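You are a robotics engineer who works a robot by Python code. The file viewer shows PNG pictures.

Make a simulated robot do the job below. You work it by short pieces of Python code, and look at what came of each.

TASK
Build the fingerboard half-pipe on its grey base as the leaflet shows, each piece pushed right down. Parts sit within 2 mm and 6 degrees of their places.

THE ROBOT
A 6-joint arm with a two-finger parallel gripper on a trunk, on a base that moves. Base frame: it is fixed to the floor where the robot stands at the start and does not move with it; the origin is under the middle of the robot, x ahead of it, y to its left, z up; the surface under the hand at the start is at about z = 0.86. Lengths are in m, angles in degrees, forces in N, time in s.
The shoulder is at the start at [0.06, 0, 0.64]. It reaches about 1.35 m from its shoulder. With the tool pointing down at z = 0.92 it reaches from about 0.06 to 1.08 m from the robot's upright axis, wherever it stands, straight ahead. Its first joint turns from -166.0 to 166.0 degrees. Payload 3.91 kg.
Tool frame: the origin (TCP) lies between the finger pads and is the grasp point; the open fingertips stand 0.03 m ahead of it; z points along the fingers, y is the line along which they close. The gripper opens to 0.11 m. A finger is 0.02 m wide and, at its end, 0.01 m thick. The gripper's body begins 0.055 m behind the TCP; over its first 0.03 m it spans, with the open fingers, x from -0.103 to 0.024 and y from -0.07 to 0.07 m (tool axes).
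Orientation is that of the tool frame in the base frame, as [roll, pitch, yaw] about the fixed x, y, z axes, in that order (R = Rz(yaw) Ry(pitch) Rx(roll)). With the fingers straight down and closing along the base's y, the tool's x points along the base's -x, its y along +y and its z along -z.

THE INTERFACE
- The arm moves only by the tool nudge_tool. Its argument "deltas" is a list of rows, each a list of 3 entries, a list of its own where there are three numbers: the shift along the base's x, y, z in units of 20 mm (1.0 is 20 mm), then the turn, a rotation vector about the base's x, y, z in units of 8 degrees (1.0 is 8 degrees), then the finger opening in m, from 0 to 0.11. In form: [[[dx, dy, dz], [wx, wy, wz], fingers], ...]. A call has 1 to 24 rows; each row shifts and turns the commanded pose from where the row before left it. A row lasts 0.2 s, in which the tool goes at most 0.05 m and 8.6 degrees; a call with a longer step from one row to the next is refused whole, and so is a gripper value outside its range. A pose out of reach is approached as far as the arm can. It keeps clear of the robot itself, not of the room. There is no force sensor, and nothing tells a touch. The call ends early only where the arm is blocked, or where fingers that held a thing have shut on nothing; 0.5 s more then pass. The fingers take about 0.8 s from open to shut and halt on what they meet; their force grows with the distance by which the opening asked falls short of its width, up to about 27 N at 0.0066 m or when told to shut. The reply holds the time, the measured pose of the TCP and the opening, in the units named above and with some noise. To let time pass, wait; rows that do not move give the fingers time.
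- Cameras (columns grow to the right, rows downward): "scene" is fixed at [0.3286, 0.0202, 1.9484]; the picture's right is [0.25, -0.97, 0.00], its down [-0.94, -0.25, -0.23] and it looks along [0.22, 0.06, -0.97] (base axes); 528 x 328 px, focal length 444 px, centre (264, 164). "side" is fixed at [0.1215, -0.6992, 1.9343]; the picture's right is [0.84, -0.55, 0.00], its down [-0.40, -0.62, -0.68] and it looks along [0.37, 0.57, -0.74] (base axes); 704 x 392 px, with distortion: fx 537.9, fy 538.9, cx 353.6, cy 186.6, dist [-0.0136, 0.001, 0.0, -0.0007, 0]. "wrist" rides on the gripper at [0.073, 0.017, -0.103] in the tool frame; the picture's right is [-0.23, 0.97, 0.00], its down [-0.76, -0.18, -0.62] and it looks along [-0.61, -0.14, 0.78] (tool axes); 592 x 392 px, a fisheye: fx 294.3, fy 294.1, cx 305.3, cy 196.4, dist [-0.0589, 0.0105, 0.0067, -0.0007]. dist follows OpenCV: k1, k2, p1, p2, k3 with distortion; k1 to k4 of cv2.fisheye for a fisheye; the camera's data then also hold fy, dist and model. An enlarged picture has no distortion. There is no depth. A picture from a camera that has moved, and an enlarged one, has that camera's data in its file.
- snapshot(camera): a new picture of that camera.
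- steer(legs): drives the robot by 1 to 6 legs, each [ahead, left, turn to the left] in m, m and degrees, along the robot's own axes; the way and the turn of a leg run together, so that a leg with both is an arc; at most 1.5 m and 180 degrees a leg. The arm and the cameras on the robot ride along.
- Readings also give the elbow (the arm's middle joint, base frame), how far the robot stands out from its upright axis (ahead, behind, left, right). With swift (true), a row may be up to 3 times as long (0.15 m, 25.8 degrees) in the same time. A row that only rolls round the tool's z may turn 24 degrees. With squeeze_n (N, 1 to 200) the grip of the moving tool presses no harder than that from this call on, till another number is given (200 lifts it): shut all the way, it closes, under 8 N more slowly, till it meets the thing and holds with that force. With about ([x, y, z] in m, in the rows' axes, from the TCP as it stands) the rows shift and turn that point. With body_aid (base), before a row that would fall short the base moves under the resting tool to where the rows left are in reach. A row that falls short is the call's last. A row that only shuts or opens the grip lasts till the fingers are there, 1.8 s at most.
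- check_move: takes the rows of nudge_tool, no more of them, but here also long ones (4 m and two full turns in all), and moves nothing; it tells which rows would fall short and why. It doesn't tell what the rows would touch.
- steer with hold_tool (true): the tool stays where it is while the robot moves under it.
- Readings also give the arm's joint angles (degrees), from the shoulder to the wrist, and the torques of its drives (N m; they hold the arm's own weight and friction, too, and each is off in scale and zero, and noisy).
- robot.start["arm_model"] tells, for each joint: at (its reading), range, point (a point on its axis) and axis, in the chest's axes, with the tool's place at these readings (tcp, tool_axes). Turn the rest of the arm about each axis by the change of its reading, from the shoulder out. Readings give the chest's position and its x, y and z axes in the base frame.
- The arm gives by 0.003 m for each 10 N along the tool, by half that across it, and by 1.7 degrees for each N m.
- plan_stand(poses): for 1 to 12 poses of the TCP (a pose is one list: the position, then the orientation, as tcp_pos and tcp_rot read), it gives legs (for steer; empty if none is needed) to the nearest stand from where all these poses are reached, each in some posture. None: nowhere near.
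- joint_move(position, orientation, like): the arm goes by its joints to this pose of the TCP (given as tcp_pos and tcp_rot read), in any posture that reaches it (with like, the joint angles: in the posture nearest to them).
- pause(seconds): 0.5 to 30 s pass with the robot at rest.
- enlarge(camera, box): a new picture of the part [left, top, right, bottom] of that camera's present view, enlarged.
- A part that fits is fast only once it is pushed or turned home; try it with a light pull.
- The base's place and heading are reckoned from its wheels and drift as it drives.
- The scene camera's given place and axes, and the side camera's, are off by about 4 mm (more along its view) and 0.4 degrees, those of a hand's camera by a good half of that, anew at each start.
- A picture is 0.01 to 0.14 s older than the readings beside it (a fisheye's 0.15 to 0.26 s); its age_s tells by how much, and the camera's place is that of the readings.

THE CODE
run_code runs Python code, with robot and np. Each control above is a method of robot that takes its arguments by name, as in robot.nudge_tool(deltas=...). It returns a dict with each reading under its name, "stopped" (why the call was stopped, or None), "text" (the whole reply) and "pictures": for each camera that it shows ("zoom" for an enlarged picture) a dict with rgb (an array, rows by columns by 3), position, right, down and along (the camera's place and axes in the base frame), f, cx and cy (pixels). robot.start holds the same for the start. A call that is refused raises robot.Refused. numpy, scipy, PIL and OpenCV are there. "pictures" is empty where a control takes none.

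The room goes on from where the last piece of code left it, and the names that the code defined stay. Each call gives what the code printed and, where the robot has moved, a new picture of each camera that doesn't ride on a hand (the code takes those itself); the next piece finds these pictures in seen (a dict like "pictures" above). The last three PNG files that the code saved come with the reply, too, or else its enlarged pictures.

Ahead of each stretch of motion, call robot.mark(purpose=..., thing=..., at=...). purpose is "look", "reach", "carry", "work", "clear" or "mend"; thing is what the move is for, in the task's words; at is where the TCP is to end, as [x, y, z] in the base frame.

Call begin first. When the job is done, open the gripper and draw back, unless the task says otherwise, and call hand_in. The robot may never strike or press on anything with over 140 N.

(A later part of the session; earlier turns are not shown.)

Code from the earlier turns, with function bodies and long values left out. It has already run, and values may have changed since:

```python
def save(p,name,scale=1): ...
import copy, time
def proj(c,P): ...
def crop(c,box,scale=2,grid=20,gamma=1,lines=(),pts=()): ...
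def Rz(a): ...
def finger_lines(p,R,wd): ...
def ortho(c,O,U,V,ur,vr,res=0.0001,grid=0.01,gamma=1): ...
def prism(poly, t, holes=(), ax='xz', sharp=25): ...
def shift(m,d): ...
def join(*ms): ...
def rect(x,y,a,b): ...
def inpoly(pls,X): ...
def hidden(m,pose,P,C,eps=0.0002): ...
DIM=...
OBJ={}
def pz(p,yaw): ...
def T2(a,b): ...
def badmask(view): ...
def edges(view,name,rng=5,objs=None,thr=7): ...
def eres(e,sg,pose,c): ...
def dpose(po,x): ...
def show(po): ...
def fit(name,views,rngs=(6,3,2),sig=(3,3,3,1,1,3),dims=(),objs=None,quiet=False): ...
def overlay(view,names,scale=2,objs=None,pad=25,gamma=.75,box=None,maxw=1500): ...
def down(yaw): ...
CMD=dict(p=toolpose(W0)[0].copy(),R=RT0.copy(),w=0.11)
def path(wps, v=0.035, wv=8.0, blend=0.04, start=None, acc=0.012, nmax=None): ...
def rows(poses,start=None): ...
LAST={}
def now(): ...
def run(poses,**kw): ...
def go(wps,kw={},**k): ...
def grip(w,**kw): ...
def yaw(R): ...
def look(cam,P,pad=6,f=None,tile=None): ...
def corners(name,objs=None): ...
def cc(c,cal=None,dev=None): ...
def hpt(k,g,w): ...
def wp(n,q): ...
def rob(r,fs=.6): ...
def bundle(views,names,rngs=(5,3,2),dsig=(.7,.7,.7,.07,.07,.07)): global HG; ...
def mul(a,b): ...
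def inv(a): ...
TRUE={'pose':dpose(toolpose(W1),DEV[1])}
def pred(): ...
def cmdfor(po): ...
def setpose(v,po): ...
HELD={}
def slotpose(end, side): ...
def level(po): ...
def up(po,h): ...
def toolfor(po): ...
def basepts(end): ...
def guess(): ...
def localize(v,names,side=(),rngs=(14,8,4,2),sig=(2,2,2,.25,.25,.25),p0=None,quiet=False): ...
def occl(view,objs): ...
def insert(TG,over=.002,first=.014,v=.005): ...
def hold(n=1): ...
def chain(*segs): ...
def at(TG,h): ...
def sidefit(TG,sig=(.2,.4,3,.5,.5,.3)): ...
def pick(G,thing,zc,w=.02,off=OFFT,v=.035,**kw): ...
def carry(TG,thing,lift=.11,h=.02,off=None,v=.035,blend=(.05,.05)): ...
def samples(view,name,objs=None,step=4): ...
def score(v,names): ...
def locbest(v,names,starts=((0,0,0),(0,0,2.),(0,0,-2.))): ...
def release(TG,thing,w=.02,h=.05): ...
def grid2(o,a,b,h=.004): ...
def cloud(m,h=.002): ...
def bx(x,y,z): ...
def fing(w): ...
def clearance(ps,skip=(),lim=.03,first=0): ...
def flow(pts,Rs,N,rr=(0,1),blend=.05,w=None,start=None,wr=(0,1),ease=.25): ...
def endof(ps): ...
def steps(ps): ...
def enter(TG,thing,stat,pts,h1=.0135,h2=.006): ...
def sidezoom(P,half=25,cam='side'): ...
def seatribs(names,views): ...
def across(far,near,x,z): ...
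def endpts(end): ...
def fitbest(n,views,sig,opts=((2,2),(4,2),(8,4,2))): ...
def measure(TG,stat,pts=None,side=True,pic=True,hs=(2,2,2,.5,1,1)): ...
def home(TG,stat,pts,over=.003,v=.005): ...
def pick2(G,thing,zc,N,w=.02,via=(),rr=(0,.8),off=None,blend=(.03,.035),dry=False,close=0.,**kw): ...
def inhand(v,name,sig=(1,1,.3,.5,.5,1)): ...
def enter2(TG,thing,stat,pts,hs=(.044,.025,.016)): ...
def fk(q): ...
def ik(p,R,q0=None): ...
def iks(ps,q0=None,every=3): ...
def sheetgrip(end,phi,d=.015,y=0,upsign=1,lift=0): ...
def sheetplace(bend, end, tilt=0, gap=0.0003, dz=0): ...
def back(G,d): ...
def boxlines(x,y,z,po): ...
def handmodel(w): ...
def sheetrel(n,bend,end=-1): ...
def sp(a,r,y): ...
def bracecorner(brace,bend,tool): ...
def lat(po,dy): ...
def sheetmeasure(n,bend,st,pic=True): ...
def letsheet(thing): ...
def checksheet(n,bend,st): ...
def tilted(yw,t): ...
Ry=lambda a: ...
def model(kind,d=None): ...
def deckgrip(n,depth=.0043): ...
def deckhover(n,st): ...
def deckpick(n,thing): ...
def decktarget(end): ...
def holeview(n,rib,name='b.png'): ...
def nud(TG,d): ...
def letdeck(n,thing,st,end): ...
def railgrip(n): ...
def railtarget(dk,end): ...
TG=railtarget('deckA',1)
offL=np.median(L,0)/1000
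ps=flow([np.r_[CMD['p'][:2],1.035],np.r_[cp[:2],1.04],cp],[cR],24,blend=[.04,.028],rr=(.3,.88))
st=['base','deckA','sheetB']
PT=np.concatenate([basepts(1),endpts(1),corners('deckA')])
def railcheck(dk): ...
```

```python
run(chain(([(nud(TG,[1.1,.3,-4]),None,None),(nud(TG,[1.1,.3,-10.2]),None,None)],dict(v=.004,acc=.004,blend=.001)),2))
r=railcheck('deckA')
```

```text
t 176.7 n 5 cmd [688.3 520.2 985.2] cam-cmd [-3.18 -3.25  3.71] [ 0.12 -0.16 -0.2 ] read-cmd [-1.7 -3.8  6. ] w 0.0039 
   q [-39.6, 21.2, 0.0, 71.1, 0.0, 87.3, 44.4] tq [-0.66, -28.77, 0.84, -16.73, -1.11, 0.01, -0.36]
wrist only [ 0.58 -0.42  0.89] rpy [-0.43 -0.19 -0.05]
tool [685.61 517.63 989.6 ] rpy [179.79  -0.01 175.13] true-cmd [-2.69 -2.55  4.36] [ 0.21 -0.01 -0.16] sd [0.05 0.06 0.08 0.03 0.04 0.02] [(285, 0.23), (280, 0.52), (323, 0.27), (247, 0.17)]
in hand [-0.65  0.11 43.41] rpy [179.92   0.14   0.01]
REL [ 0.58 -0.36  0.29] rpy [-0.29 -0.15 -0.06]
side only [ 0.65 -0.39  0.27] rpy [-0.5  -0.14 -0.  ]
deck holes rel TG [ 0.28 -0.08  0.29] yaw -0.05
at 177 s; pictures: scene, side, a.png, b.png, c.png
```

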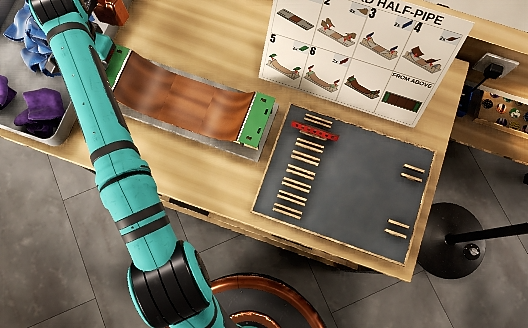

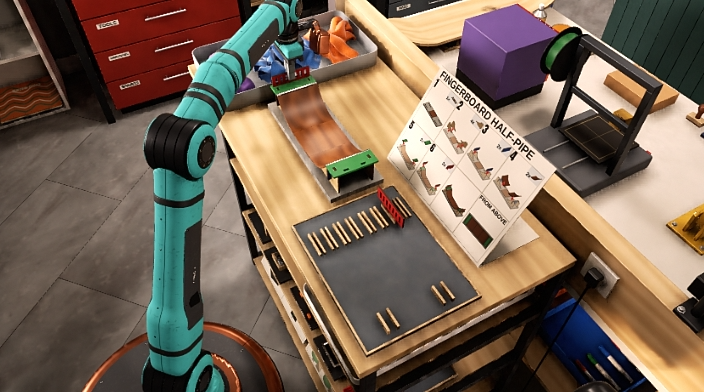

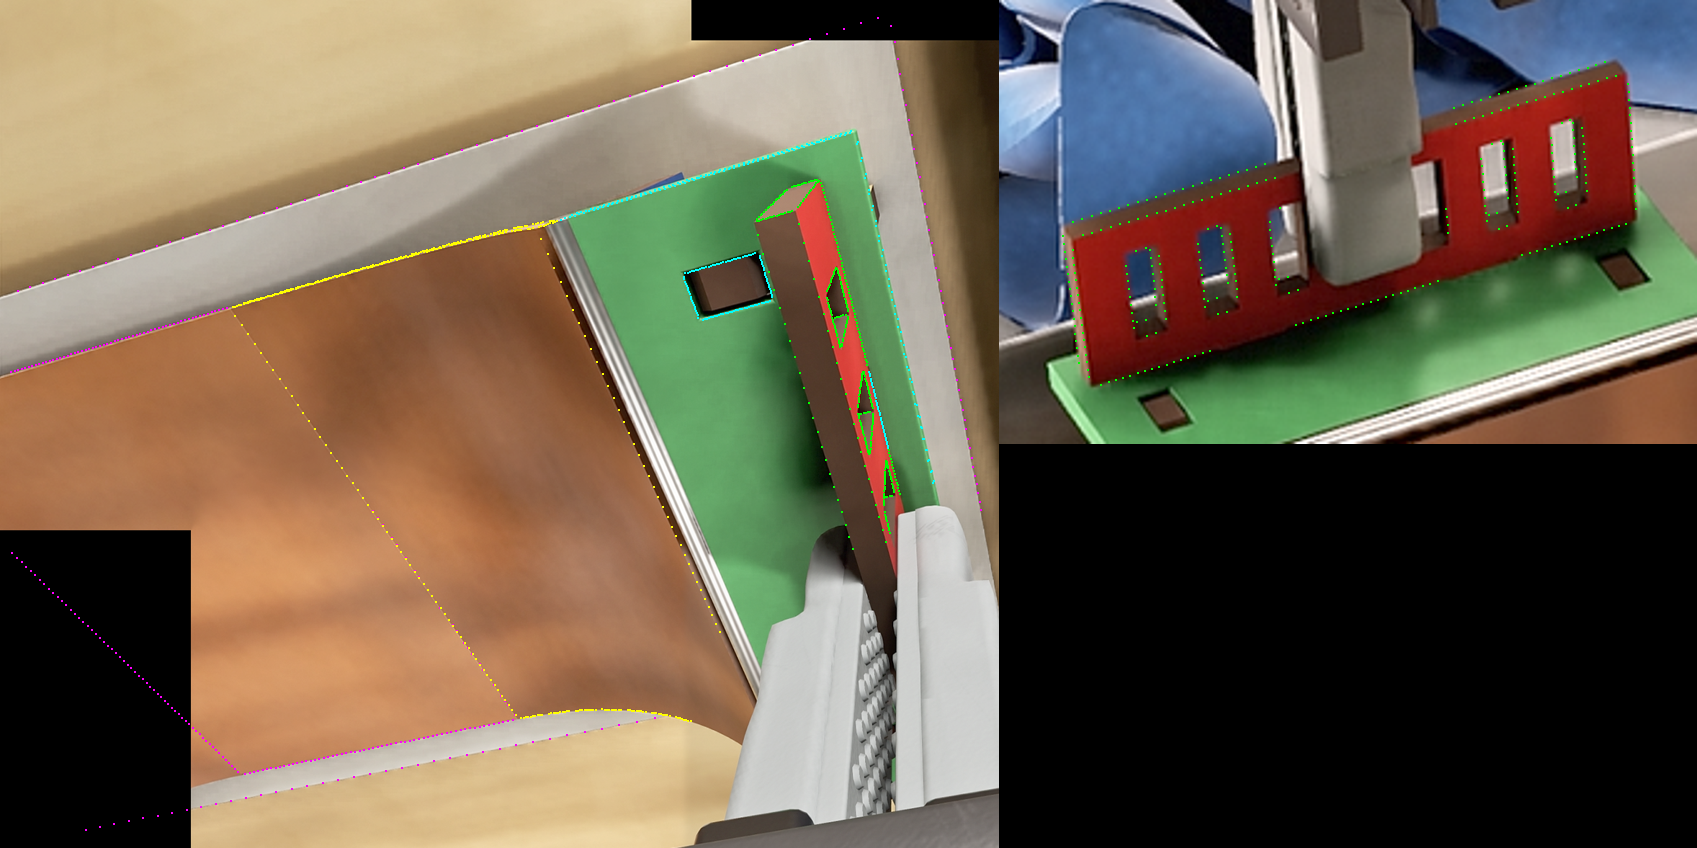

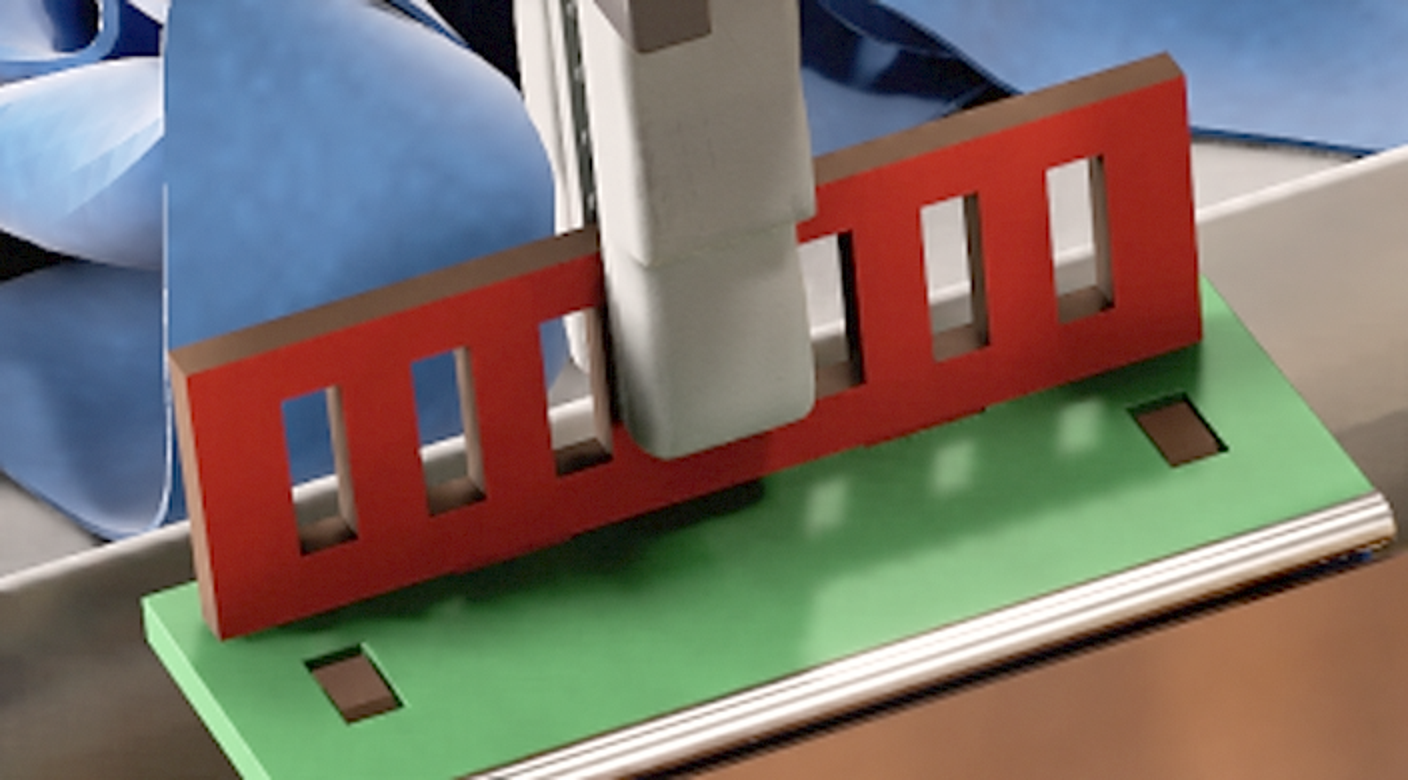

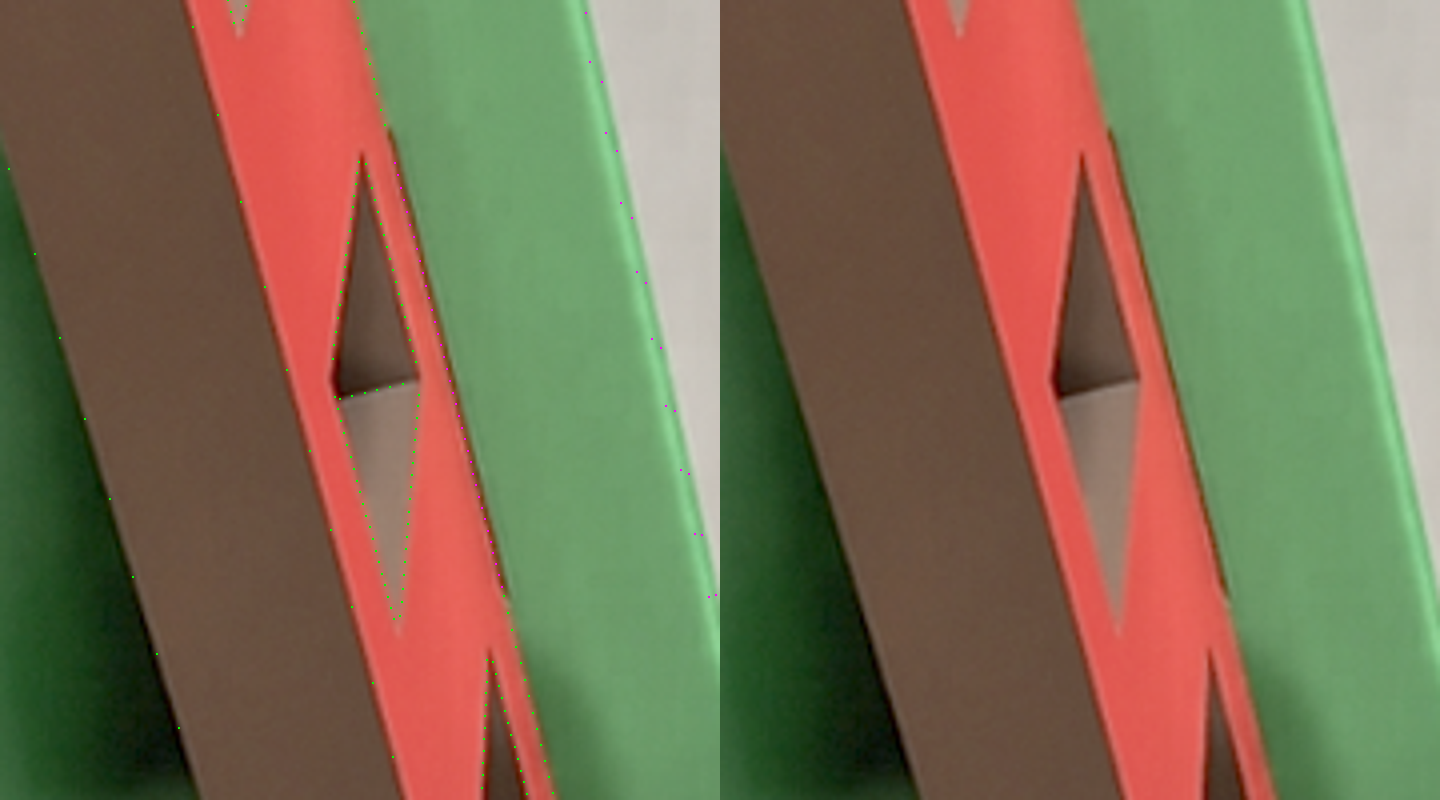

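```python
release(TG,'first red rail',w=.018,h=.042)
W=look('wrist',np.concatenate([PT,corners('rail2')])); locbest(W,['base','sheetB']); localize(W,['base','sheetB'],p0=TRUE['pose'],rngs=(2,))
Dx=look('side',np.concatenate([corners('rail2'),corners('deckA')]),pad=10); Dx['hand']=W['hand']
for n in('rail2','deckA'):
    fit(n,[W,Dx],rngs=(8,5,3,2),sig=(1,1,1,3,1,1)); print(n,'in base frame',show(mul(inv(OBJ['base'][1]),OBJ[n][1])))
save(overlay(W,['rail2','deckA','base','sheetB'],maxw=1000),'a.png')
save(crop(sidezoom(TG[0]+[0,0,.012],26),[0,0,704,390],2,0,.6),'b.png')
G=railgrip('rail1'); print(show(G))
pick2(G,'second red rail',1.03,23,w=.018,dry=True,rr=(.1,.8),blend=(.01,.05))
```

```text
t 178.6 n 5 cmd [ 688.3  520.2 1027.2] cam-cmd [-2.53 -5.35  2.28] [ 0.14 -0.07 -0.14] read-cmd [-1.7 -4.8  3.7] w 0.0181 
   q [-39.5, 21.5, 0.0, 66.5, 0.0, 91.7, 44.4] tq [-1.29, -32.41, 0.68, -20.23, -0.41, -0.34, -0.21]
tool [ 685.38  513.93 1032.28] rpy [178.9    0.1  175.25] true-cmd [-2.92 -6.25  5.04] [ 1.09 -0.19 -0.04] sd [0.2  0.13 0.21 0.06 0.09 0.04] [(283, 0.23), (330, 0.3)]
rail2 [686.55 516.54 945.59] rpy [  3.08  -0.25 175.21] d [-0.26 -0.9  -0.31 -3.05  0.51  0.04] sd [0.06 0.02 0.07 0.05 0.11 0.03] [(210, 0.06), (264, 0.19)]
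rail2 in base frame [201.66   0.28  69.91] rpy [ 3.08 -0.25 90.12]
deckA [685.47 500.57 947.39] rpy [-0.74 -0.25 85.16] d [-0.   -0.97  1.05  0.88 -0.97 -0.01] sd [0.02 0.04 0.1  0.39 0.1  0.04] [(332, 0.46), (65, 0.77)]
deckA in base frame [185.66  -0.01  71.71] rpy [-0.74 -0.25  0.08]
[678.67 -14.74 920.54] rpy [-180.      0.    -94.58]
max step 34 mm 5.6 deg
   ('fingers', 'rail2') [(0, 24), (1, 25)]
   ('fingers', 'rail1') [(19, 20), (20, 5), (21, 5), (22, 5)]
   ('fingers', 'holders') [(21, 25), (22, 18)]
   ('box', 'deckB') [(22, 27)]
   ('fingers', 'tray') [(22, 27)]
at 179 s; pictures: scene, side, a.png, b.png
```

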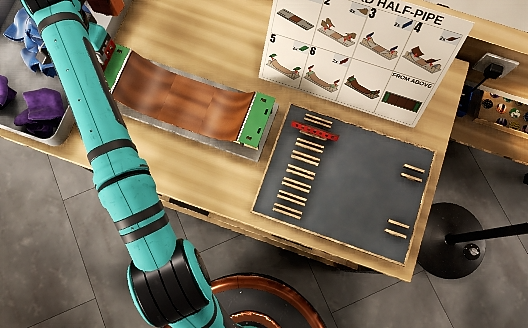

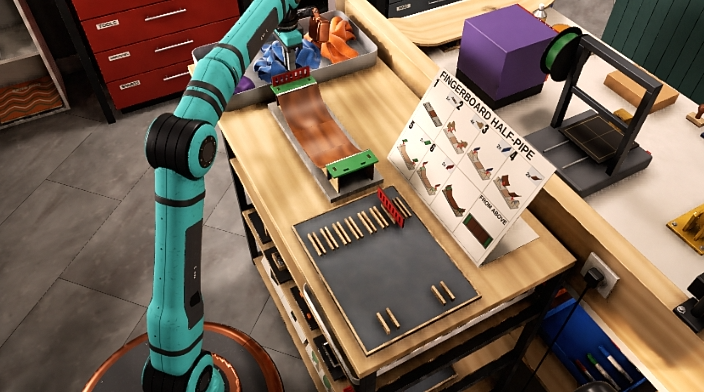

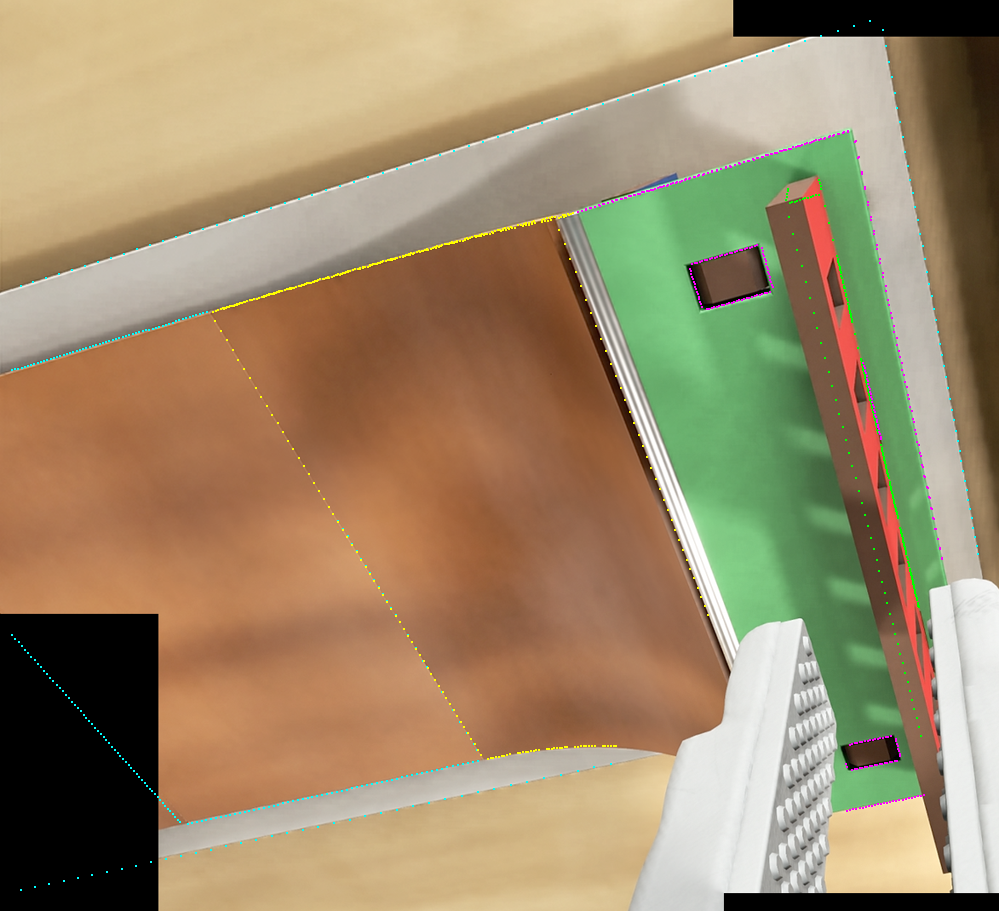

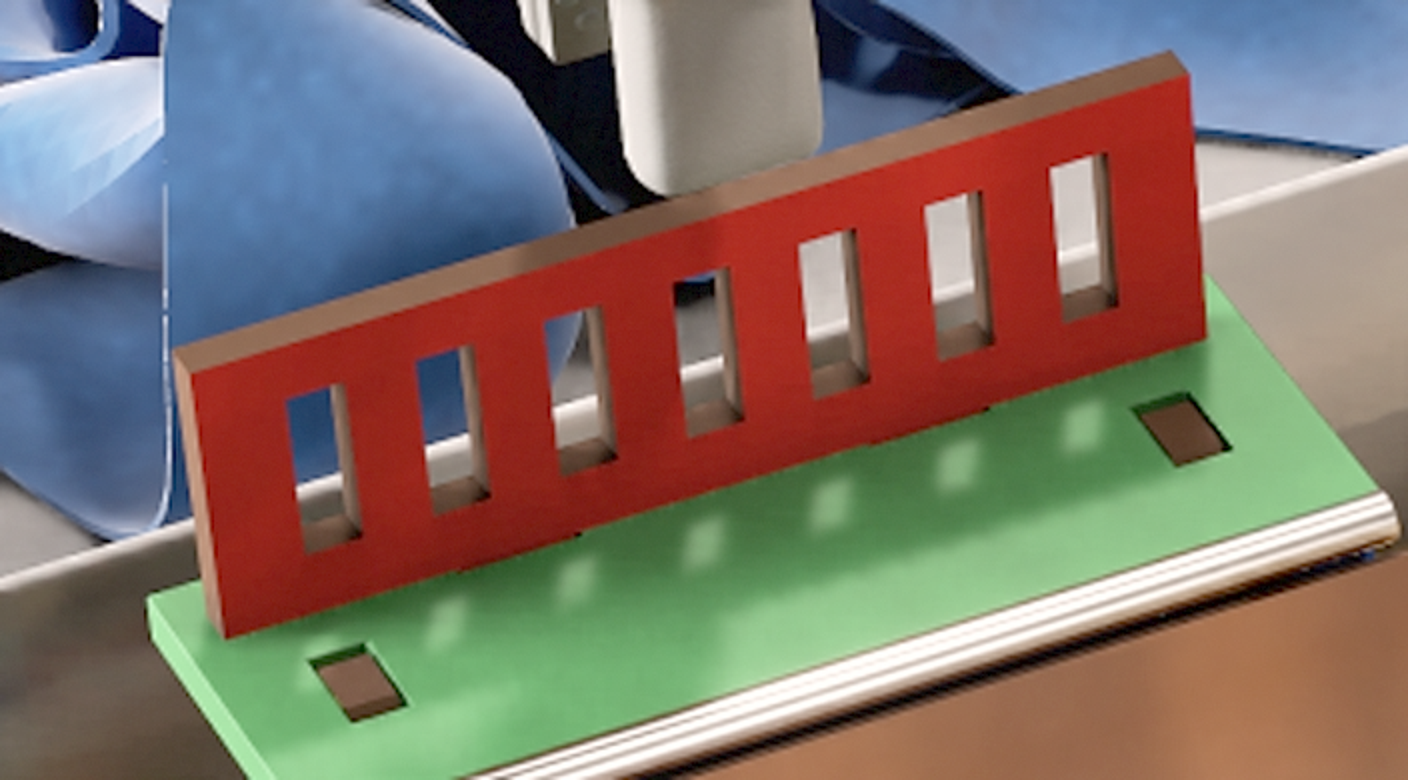

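```python
OBJ['rail2'][1]=up(TG,.0003); OBJ['deckA'][1]=(np.array([.6855,.5015,.9461]),Rz(85.15))
W=look('wrist',np.concatenate([PT,corners('rail2')])); Dx['hand']=W['hand']
p0=(CMD['p']+np.array([-2.8,-3,1.2])/1000,CMD['R'])
localize(W,['base','deckA','rail2','sheetB'],p0=p0,rngs=(10,6,3,2))
for n in('rail2','deckA'):
    fit(n,[W,Dx],rngs=(3,2),sig=(1,1,1,3,1,1)); print(n,'in base frame',show(mul(inv(OBJ['base'][1]),OBJ[n][1])))
save(overlay(W,['rail2','deckA','base','sheetB'],maxw=1000),'c.png')
pick2(G,'second red rail',1.03,23,w=.018,dry=True,rr=(.1,.8),blend=(.01,.05))
pick2(G,'second red rail',1.03,23,w=.018,rr=(.1,.8),blend=(.01,.05),off=np.array([-2.,-3.8,1.2])/1000)
W=look('wrist',corners('rail1')); 
inhand(W,'rail1'); HELD['hs']=(2,2,.2,.5,.5,1)
save(overlay(W,['rail1'],maxw=700,pad=80),'a.png')
save(crop(sidezoom(G[0],45),[0,0,704,390],1,0,.7),'b.png')
```

```text
tool [ 685.89  516.05 1029.71] rpy [179.78   0.04 175.18] true-cmd [-2.41 -4.13  2.47] [ 0.21 -0.06 -0.1 ] sd [0.09 0.04 0.13 0.03 0.05 0.03] [(284, 0.14), (331, 0.33), (393, 0.2), (328, 0.33)]
rail2 [686.55 517.6  946.31] rpy [ -0.21  -0.12 175.15] d [-0.26  0.16  0.11  0.22  0.1  -0.03] sd [0.03 0.02 0.05 0.03 0.06 0.02] [(392, 0.08), (299, 0.18)]
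rail2 in base frame [202.71   0.37  70.63] rpy [-0.21 -0.12 90.06]
deckA [685.49 501.39 946.44] rpy [ 0.24 -0.36 85.16] d [-0.01 -0.11  0.34  0.38  0.21  0.01] sd [0.02 0.03 0.09 0.34 0.09 0.04] [(332, 0.48), (66, 0.31)]
deckA in base frame [186.47   0.04  70.76] rpy [ 0.24 -0.36  0.07]
max step 34 mm 5.6 deg
   ('fingers', 'rail2') [(0, 21), (1, 22), (2, 26)]
   ('fingers', 'rail1') [(19, 18), (20, 5), (21, 5), (22, 5)]
   ('fingers', 'holders') [(21, 22), (22, 15)]
   ('box', 'rib1') [(22, 27)]
   ('box', 'deckB') [(22, 23)]
   ('fingers', 'tray') [(22, 25)]
max step 34 mm 5.6 deg
t 184.0 n 24 cmd [680.7 -10.9 919.3] cam-cmd [-2.58 -6.53  4.13] [ 0.03  0.14 -0.37] read-cmd [-2.1 -5.2  5.5] w 0.0038 
   q [1.5, 2.7, 0.0, 102.4, -0.1, 74.8, -86.7] tq [-1.52, -19.65, 0.66, -19.25, -0.16, -0.23, -0.22]
in hand [ 1.53  0.49 43.3 ] rpy [179.77   0.17   0.09]
at 184 s; pictures: scene, side, c.png, a.png, b.png
```

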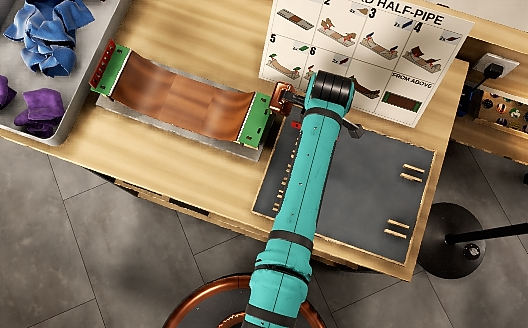

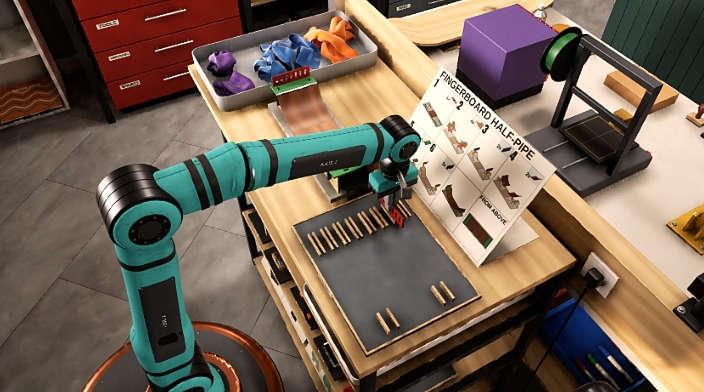

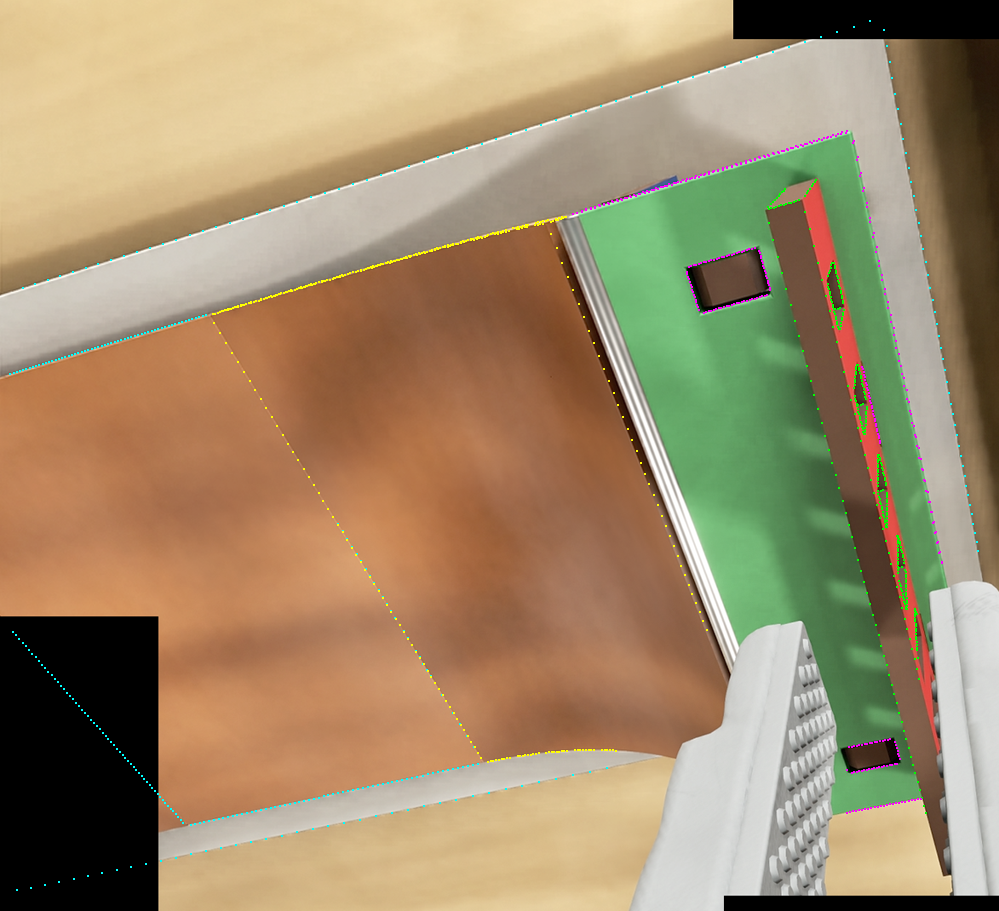

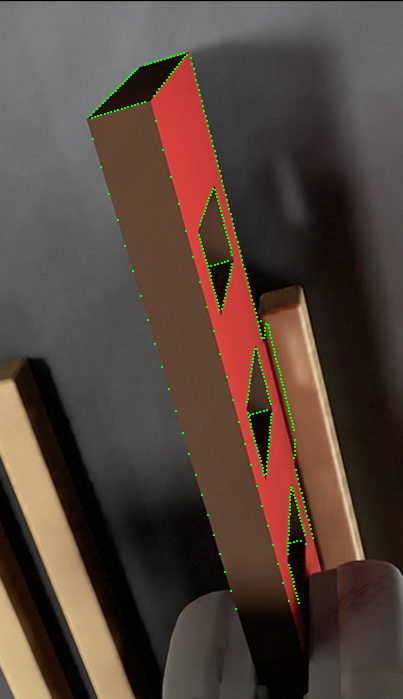

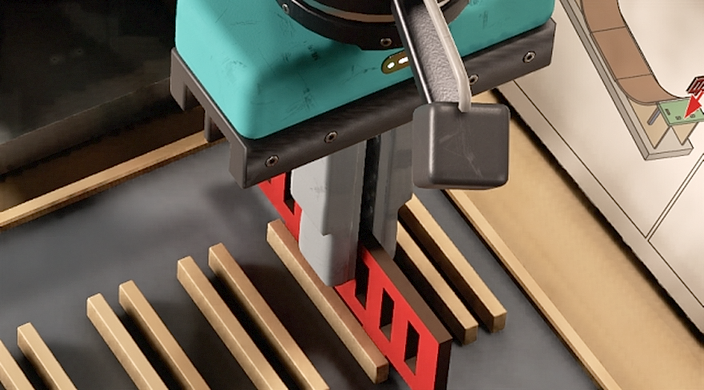

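```python
HELD.clear(); OBJ['rail1'][1]=(np.array([.67867,-.01474,.87633]),Rz(-94.58))
W=look('wrist',corners('rail1')); locbest(W,['rail1']); localize(W,['rail1'],p0=TRUE['pose'],rngs=(2,))
HELD.update(n='rail1',rel=mul(inv(TRUE['pose']),OBJ['rail1'][1]),hs=(2,2,.2,.5,.5,1)); print('in hand',show(HELD['rel']))
OBJ['deckB'][1]=(np.array([.65374,.1278,.9459]),Rz(-94.95))
TG=railtarget('deckB',-1); print(show(TG), show(mul(inv(OBJ['base'][1]),TG))); T=toolfor(up(TG,.016)); print(show(T))
offR=np.array([-2.3,-3.3,1.6])/1000
cp=T[0]-offR; cR=down(yaw(T[1])+.18)
ps=flow([np.r_[CMD['p'][:2],1.035],np.r_[cp[:2],1.035],cp],[cR],17,blend=[.035,.025],rr=(.22,.88))
print(steps(ps)); clearance(ps,lim=.04)
print(np.round([p[0] for p in ps],3))
```

```text
tool [678.55 -16.06 922.2 ] rpy [-179.86   -0.03  -94.76] true-cmd [-2.12 -5.11  2.85] [ 0.16 -0.04 -0.23] sd [0.08 0.07 0.41 0.12 0.08 0.09] [(348, 0.06)]
in hand [-1.35  0.1  45.86] rpy [179.86  -0.03  -0.18]
[652.36 111.9  945.9 ] rpy [  0.     0.   175.05] [-204.42   -0.31   70.22] rpy [ 0.    0.   89.96]
[ 651.05  112.03 1007.77] rpy [-179.86   -0.03  174.87]
max step 18 mm 8.1 deg
   ('box', 'rib1') [(0, 32)]
   ('box', 'deckB') [(0, 28), (1, 37)]
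   ('fingers', 'tray') [(0, 30), (1, 38)]
   ('fingers', 'table') [(0, 36)]
   ('fingers', 'holders') [(0, 20), (1, 29)]
   ('held', 'tray') [(0, 4), (1, 12), (2, 25)]
   ('held', 'table') [(0, 10), (1, 19), (2, 32)]
   ('held', 'holders') [(0, 0), (1, 3), (2, 16), (3, 33)]
   ('held', 'deckB') [(11, 39), (12, 36), (13, 30), (14, 20), (15, 11), (16, 7)]
   ('held', 'rib1') [(13, 36), (14, 27), (15, 21), (16, 19)]
   ('held', 'rib2') [(14, 28), (15, 22), (16, 20)]
   ('held', 'brace1') [(14, 38), (15, 32), (16, 30)]
   ('fingers', 'deckB') [(15, 37), (16, 33)]
[[ 0.681 -0.011  0.924]
 [ 0.681 -0.011  0.932]
 [ 0.681 -0.011  0.945]
 [ 0.681 -0.011  0.963]
 [ 0.681 -0.011  0.981]
 [ 0.681 -0.011  0.999]
 [ 0.68  -0.008  1.017]
 [ 0.678  0.003  1.031]
 [ 0.674  0.021  1.035]
 [ 0.67   0.038  1.035]
 [ 0.666  0.056  1.035]
 [ 0.662  0.074  1.035]
 [ 0.658  0.092  1.035]
 [ 0.655  0.108  1.03 ]
 [ 0.654  0.114  1.019]
 [ 0.653  0.115  1.011]
 [ 0.653  0.115  1.006]]
at 184 s; pictures: 1006_zoom.png, 1007_zoom.png
```

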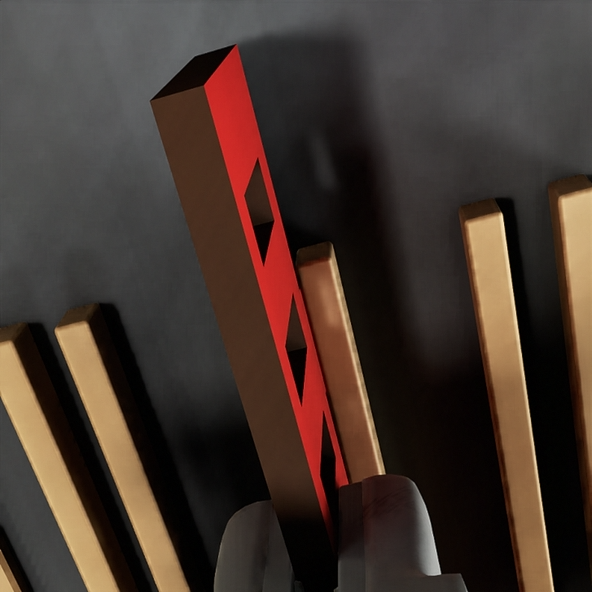

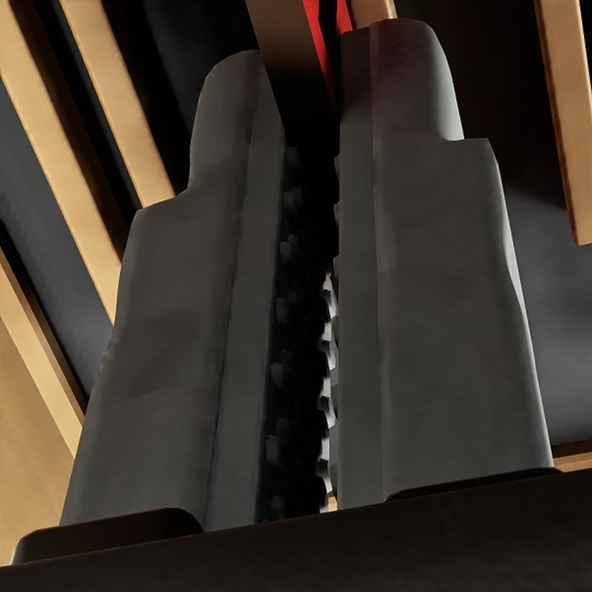

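```python
robot.mark(purpose='carry',thing='second red rail',at=toolfor(TG)[0].tolist())
run(ps+[ps[-1]]*3)
TRUE.update(pose=(CMD['p']+offR,CMD['R']),cmd=dict(CMD))
st=['base','deckB','sheetA']; PT=np.concatenate([basepts(-1),endpts(-1),corners('deckB')])
r=railcheck('deckB')
```

```text
t 188.1 n 20 cmd [ 653.3  115.3 1006.2] cam-cmd [-3.43 -2.83  2.43] [ 0.01 -0.56 -0.22] read-cmd [-2.6 -3.6  2.9] w 0.0038 
   q [-10.7, 0.1, 0.0, 96.4, -0.1, 82.8, 15.8] tq [-1.44, -18.27, 0.7, -21.14, -0.32, -0.39, -0.24]
wrist only [-0.37 -0.11 15.83] rpy [-0.09  0.43 -0.05]
tool [ 650.84  111.95 1007.32] rpy [179.89   0.49 174.97] true-cmd [-2.5  -3.38  1.15] [ 0.06 -0.5  -0.08] sd [0.05 0.05 0.08 0.02 0.03 0.03] [(174, 0.35), (243, 0.67), (508, 0.15), (256, 0.15)]
in hand [-1.4   0.11 45.87] rpy [179.96  -0.02  -0.04]
REL [-0.27 -0.1  15.56] rpy [-0.15  0.52 -0.05]
side only [-0.2  -0.15 15.48] rpy [-0.26  0.45 -0.  ]
deck holes rel TG [-0.05 -0.14  0.02] yaw -0.0
at 188 s; pictures: scene, side, a.png, b.png, c.png
```

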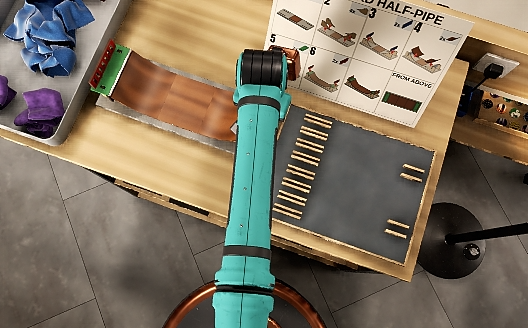

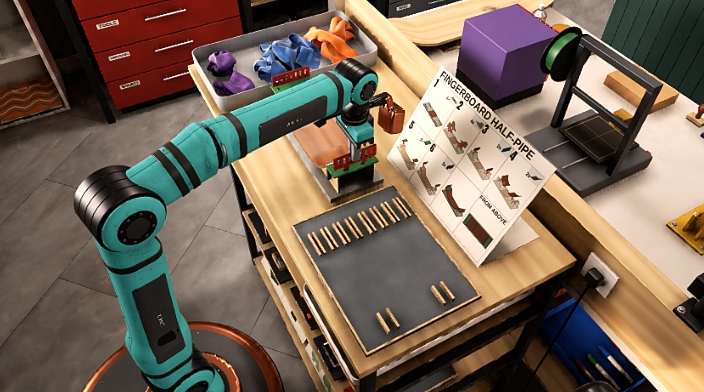

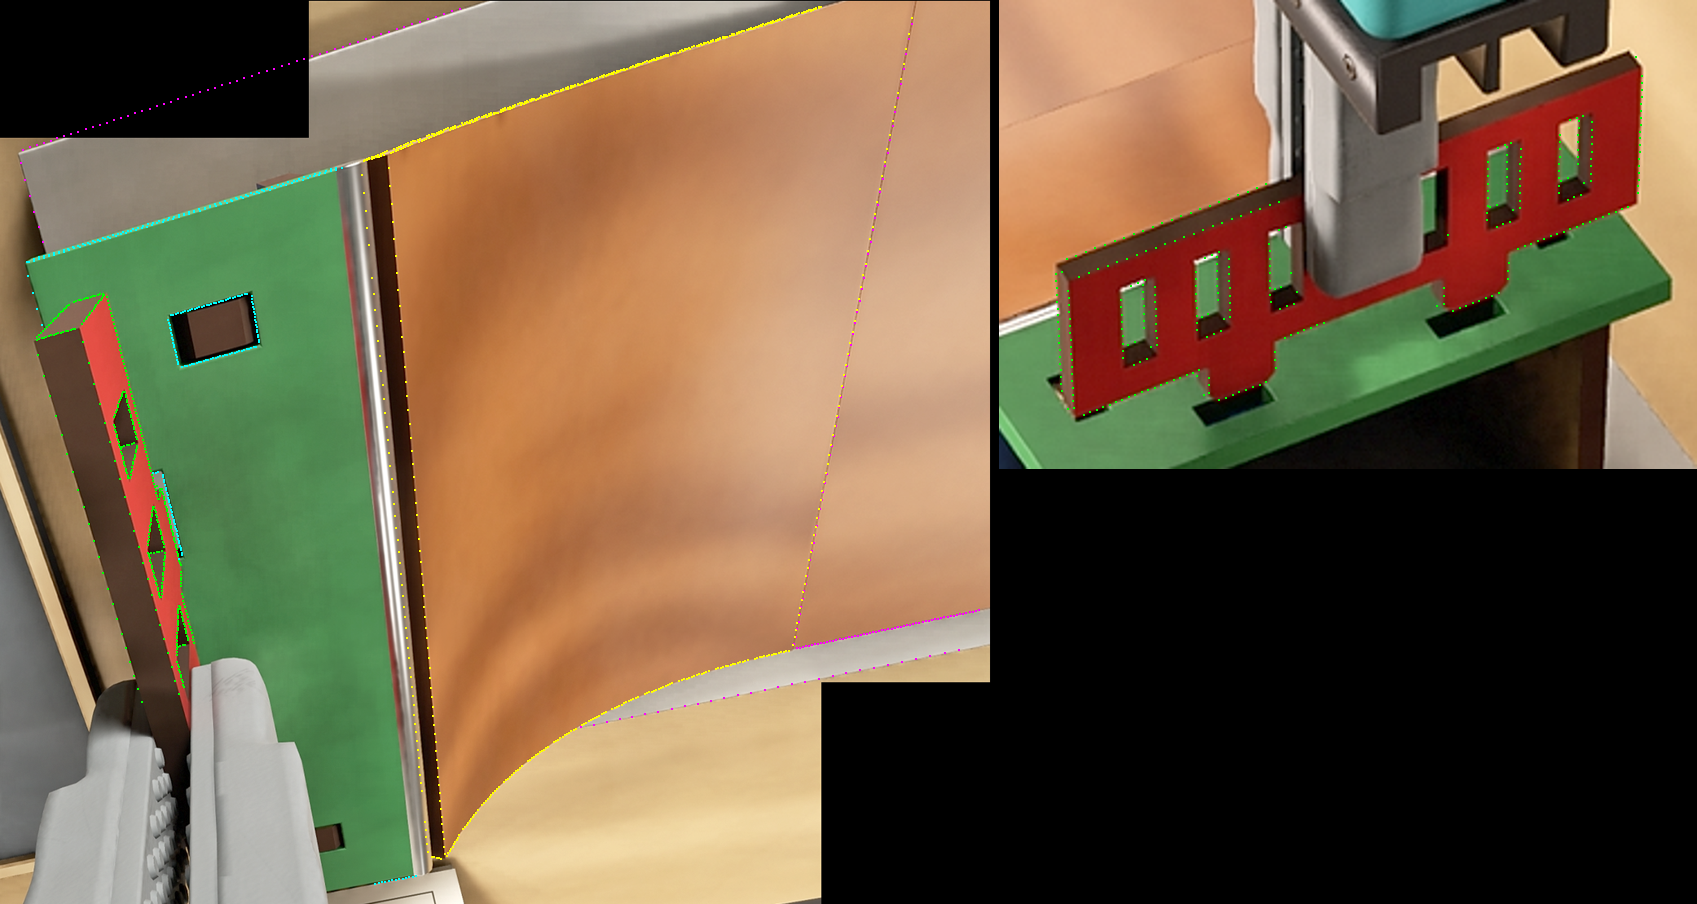

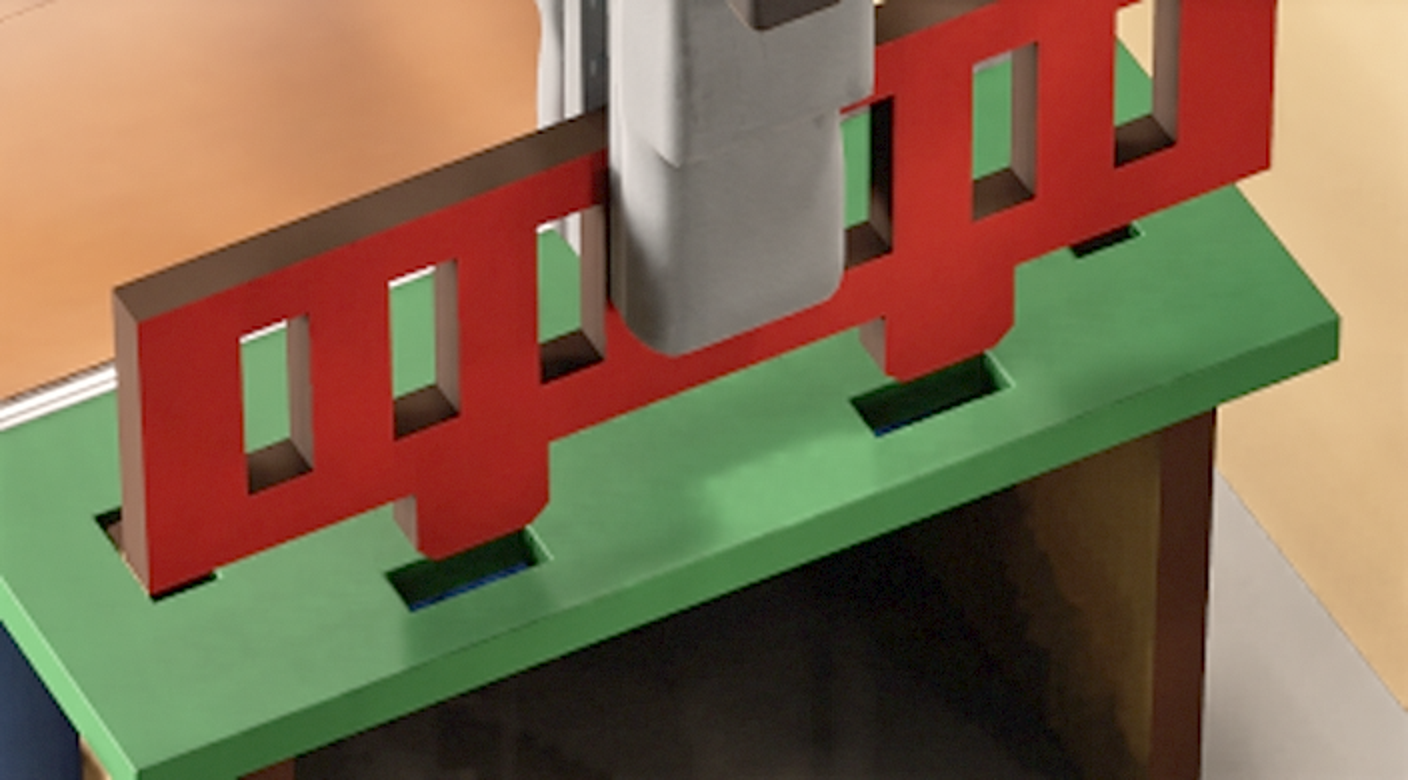

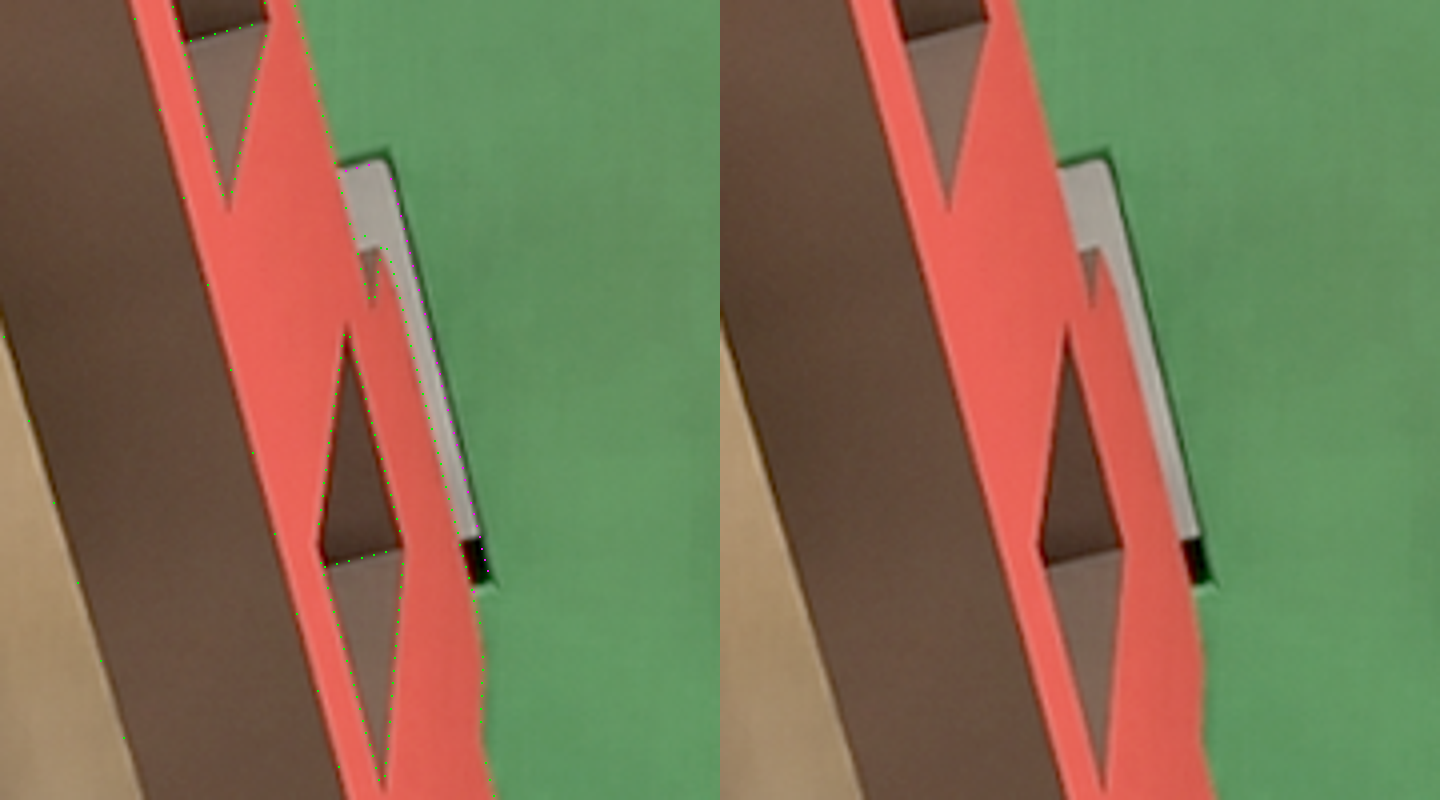

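```python
robot.mark(purpose='work',thing='second red rail',at=toolfor(TG)[0].tolist())
run(chain(([(nud(TG,[.2,-.15,-8.2]),None,None)],dict(v=.003,acc=.003)),1))
r=railcheck('deckB')
```

```text
t 189.1 n 4 cmd [653.2 115.5 998. ] cam-cmd [-3.33 -4.13  2.06] [-0.08 -0.56 -0.2 ] read-cmd [-1.9 -2.7  3.3] w 0.0038 
   q [-10.8, 0.1, 0.0, 97.3, -0.1, 82.0, 15.8] tq [-1.07, -18.57, 1.02, -20.64, -0.4, -0.43, -0.21]
wrist only [0.5  0.03 8.85] rpy [-0.1   0.4  -0.04]
tool [649.98 111.77 999.77] rpy [179.76   0.57 175.06] true-cmd [-3.18 -3.73  1.81] [ 0.19 -0.59  0.01] sd [0.04 0.05 0.09 0.03 0.04 0.03] [(175, 0.27), (232, 0.66), (523, 0.27), (243, 0.34)]
in hand [-1.39  0.12 45.87] rpy [179.94  -0.    -0.03]
REL [0.52 0.02 8.02] rpy [-0.31  0.58  0.04]
side only [ 0.71 -0.01  7.75] rpy [-0.32  0.44 -0.  ]
deck holes rel TG [ 0.13 -0.12  0.01] yaw 0.02
at 189 s; pictures: scene, side, a.png, b.png, c.png
```

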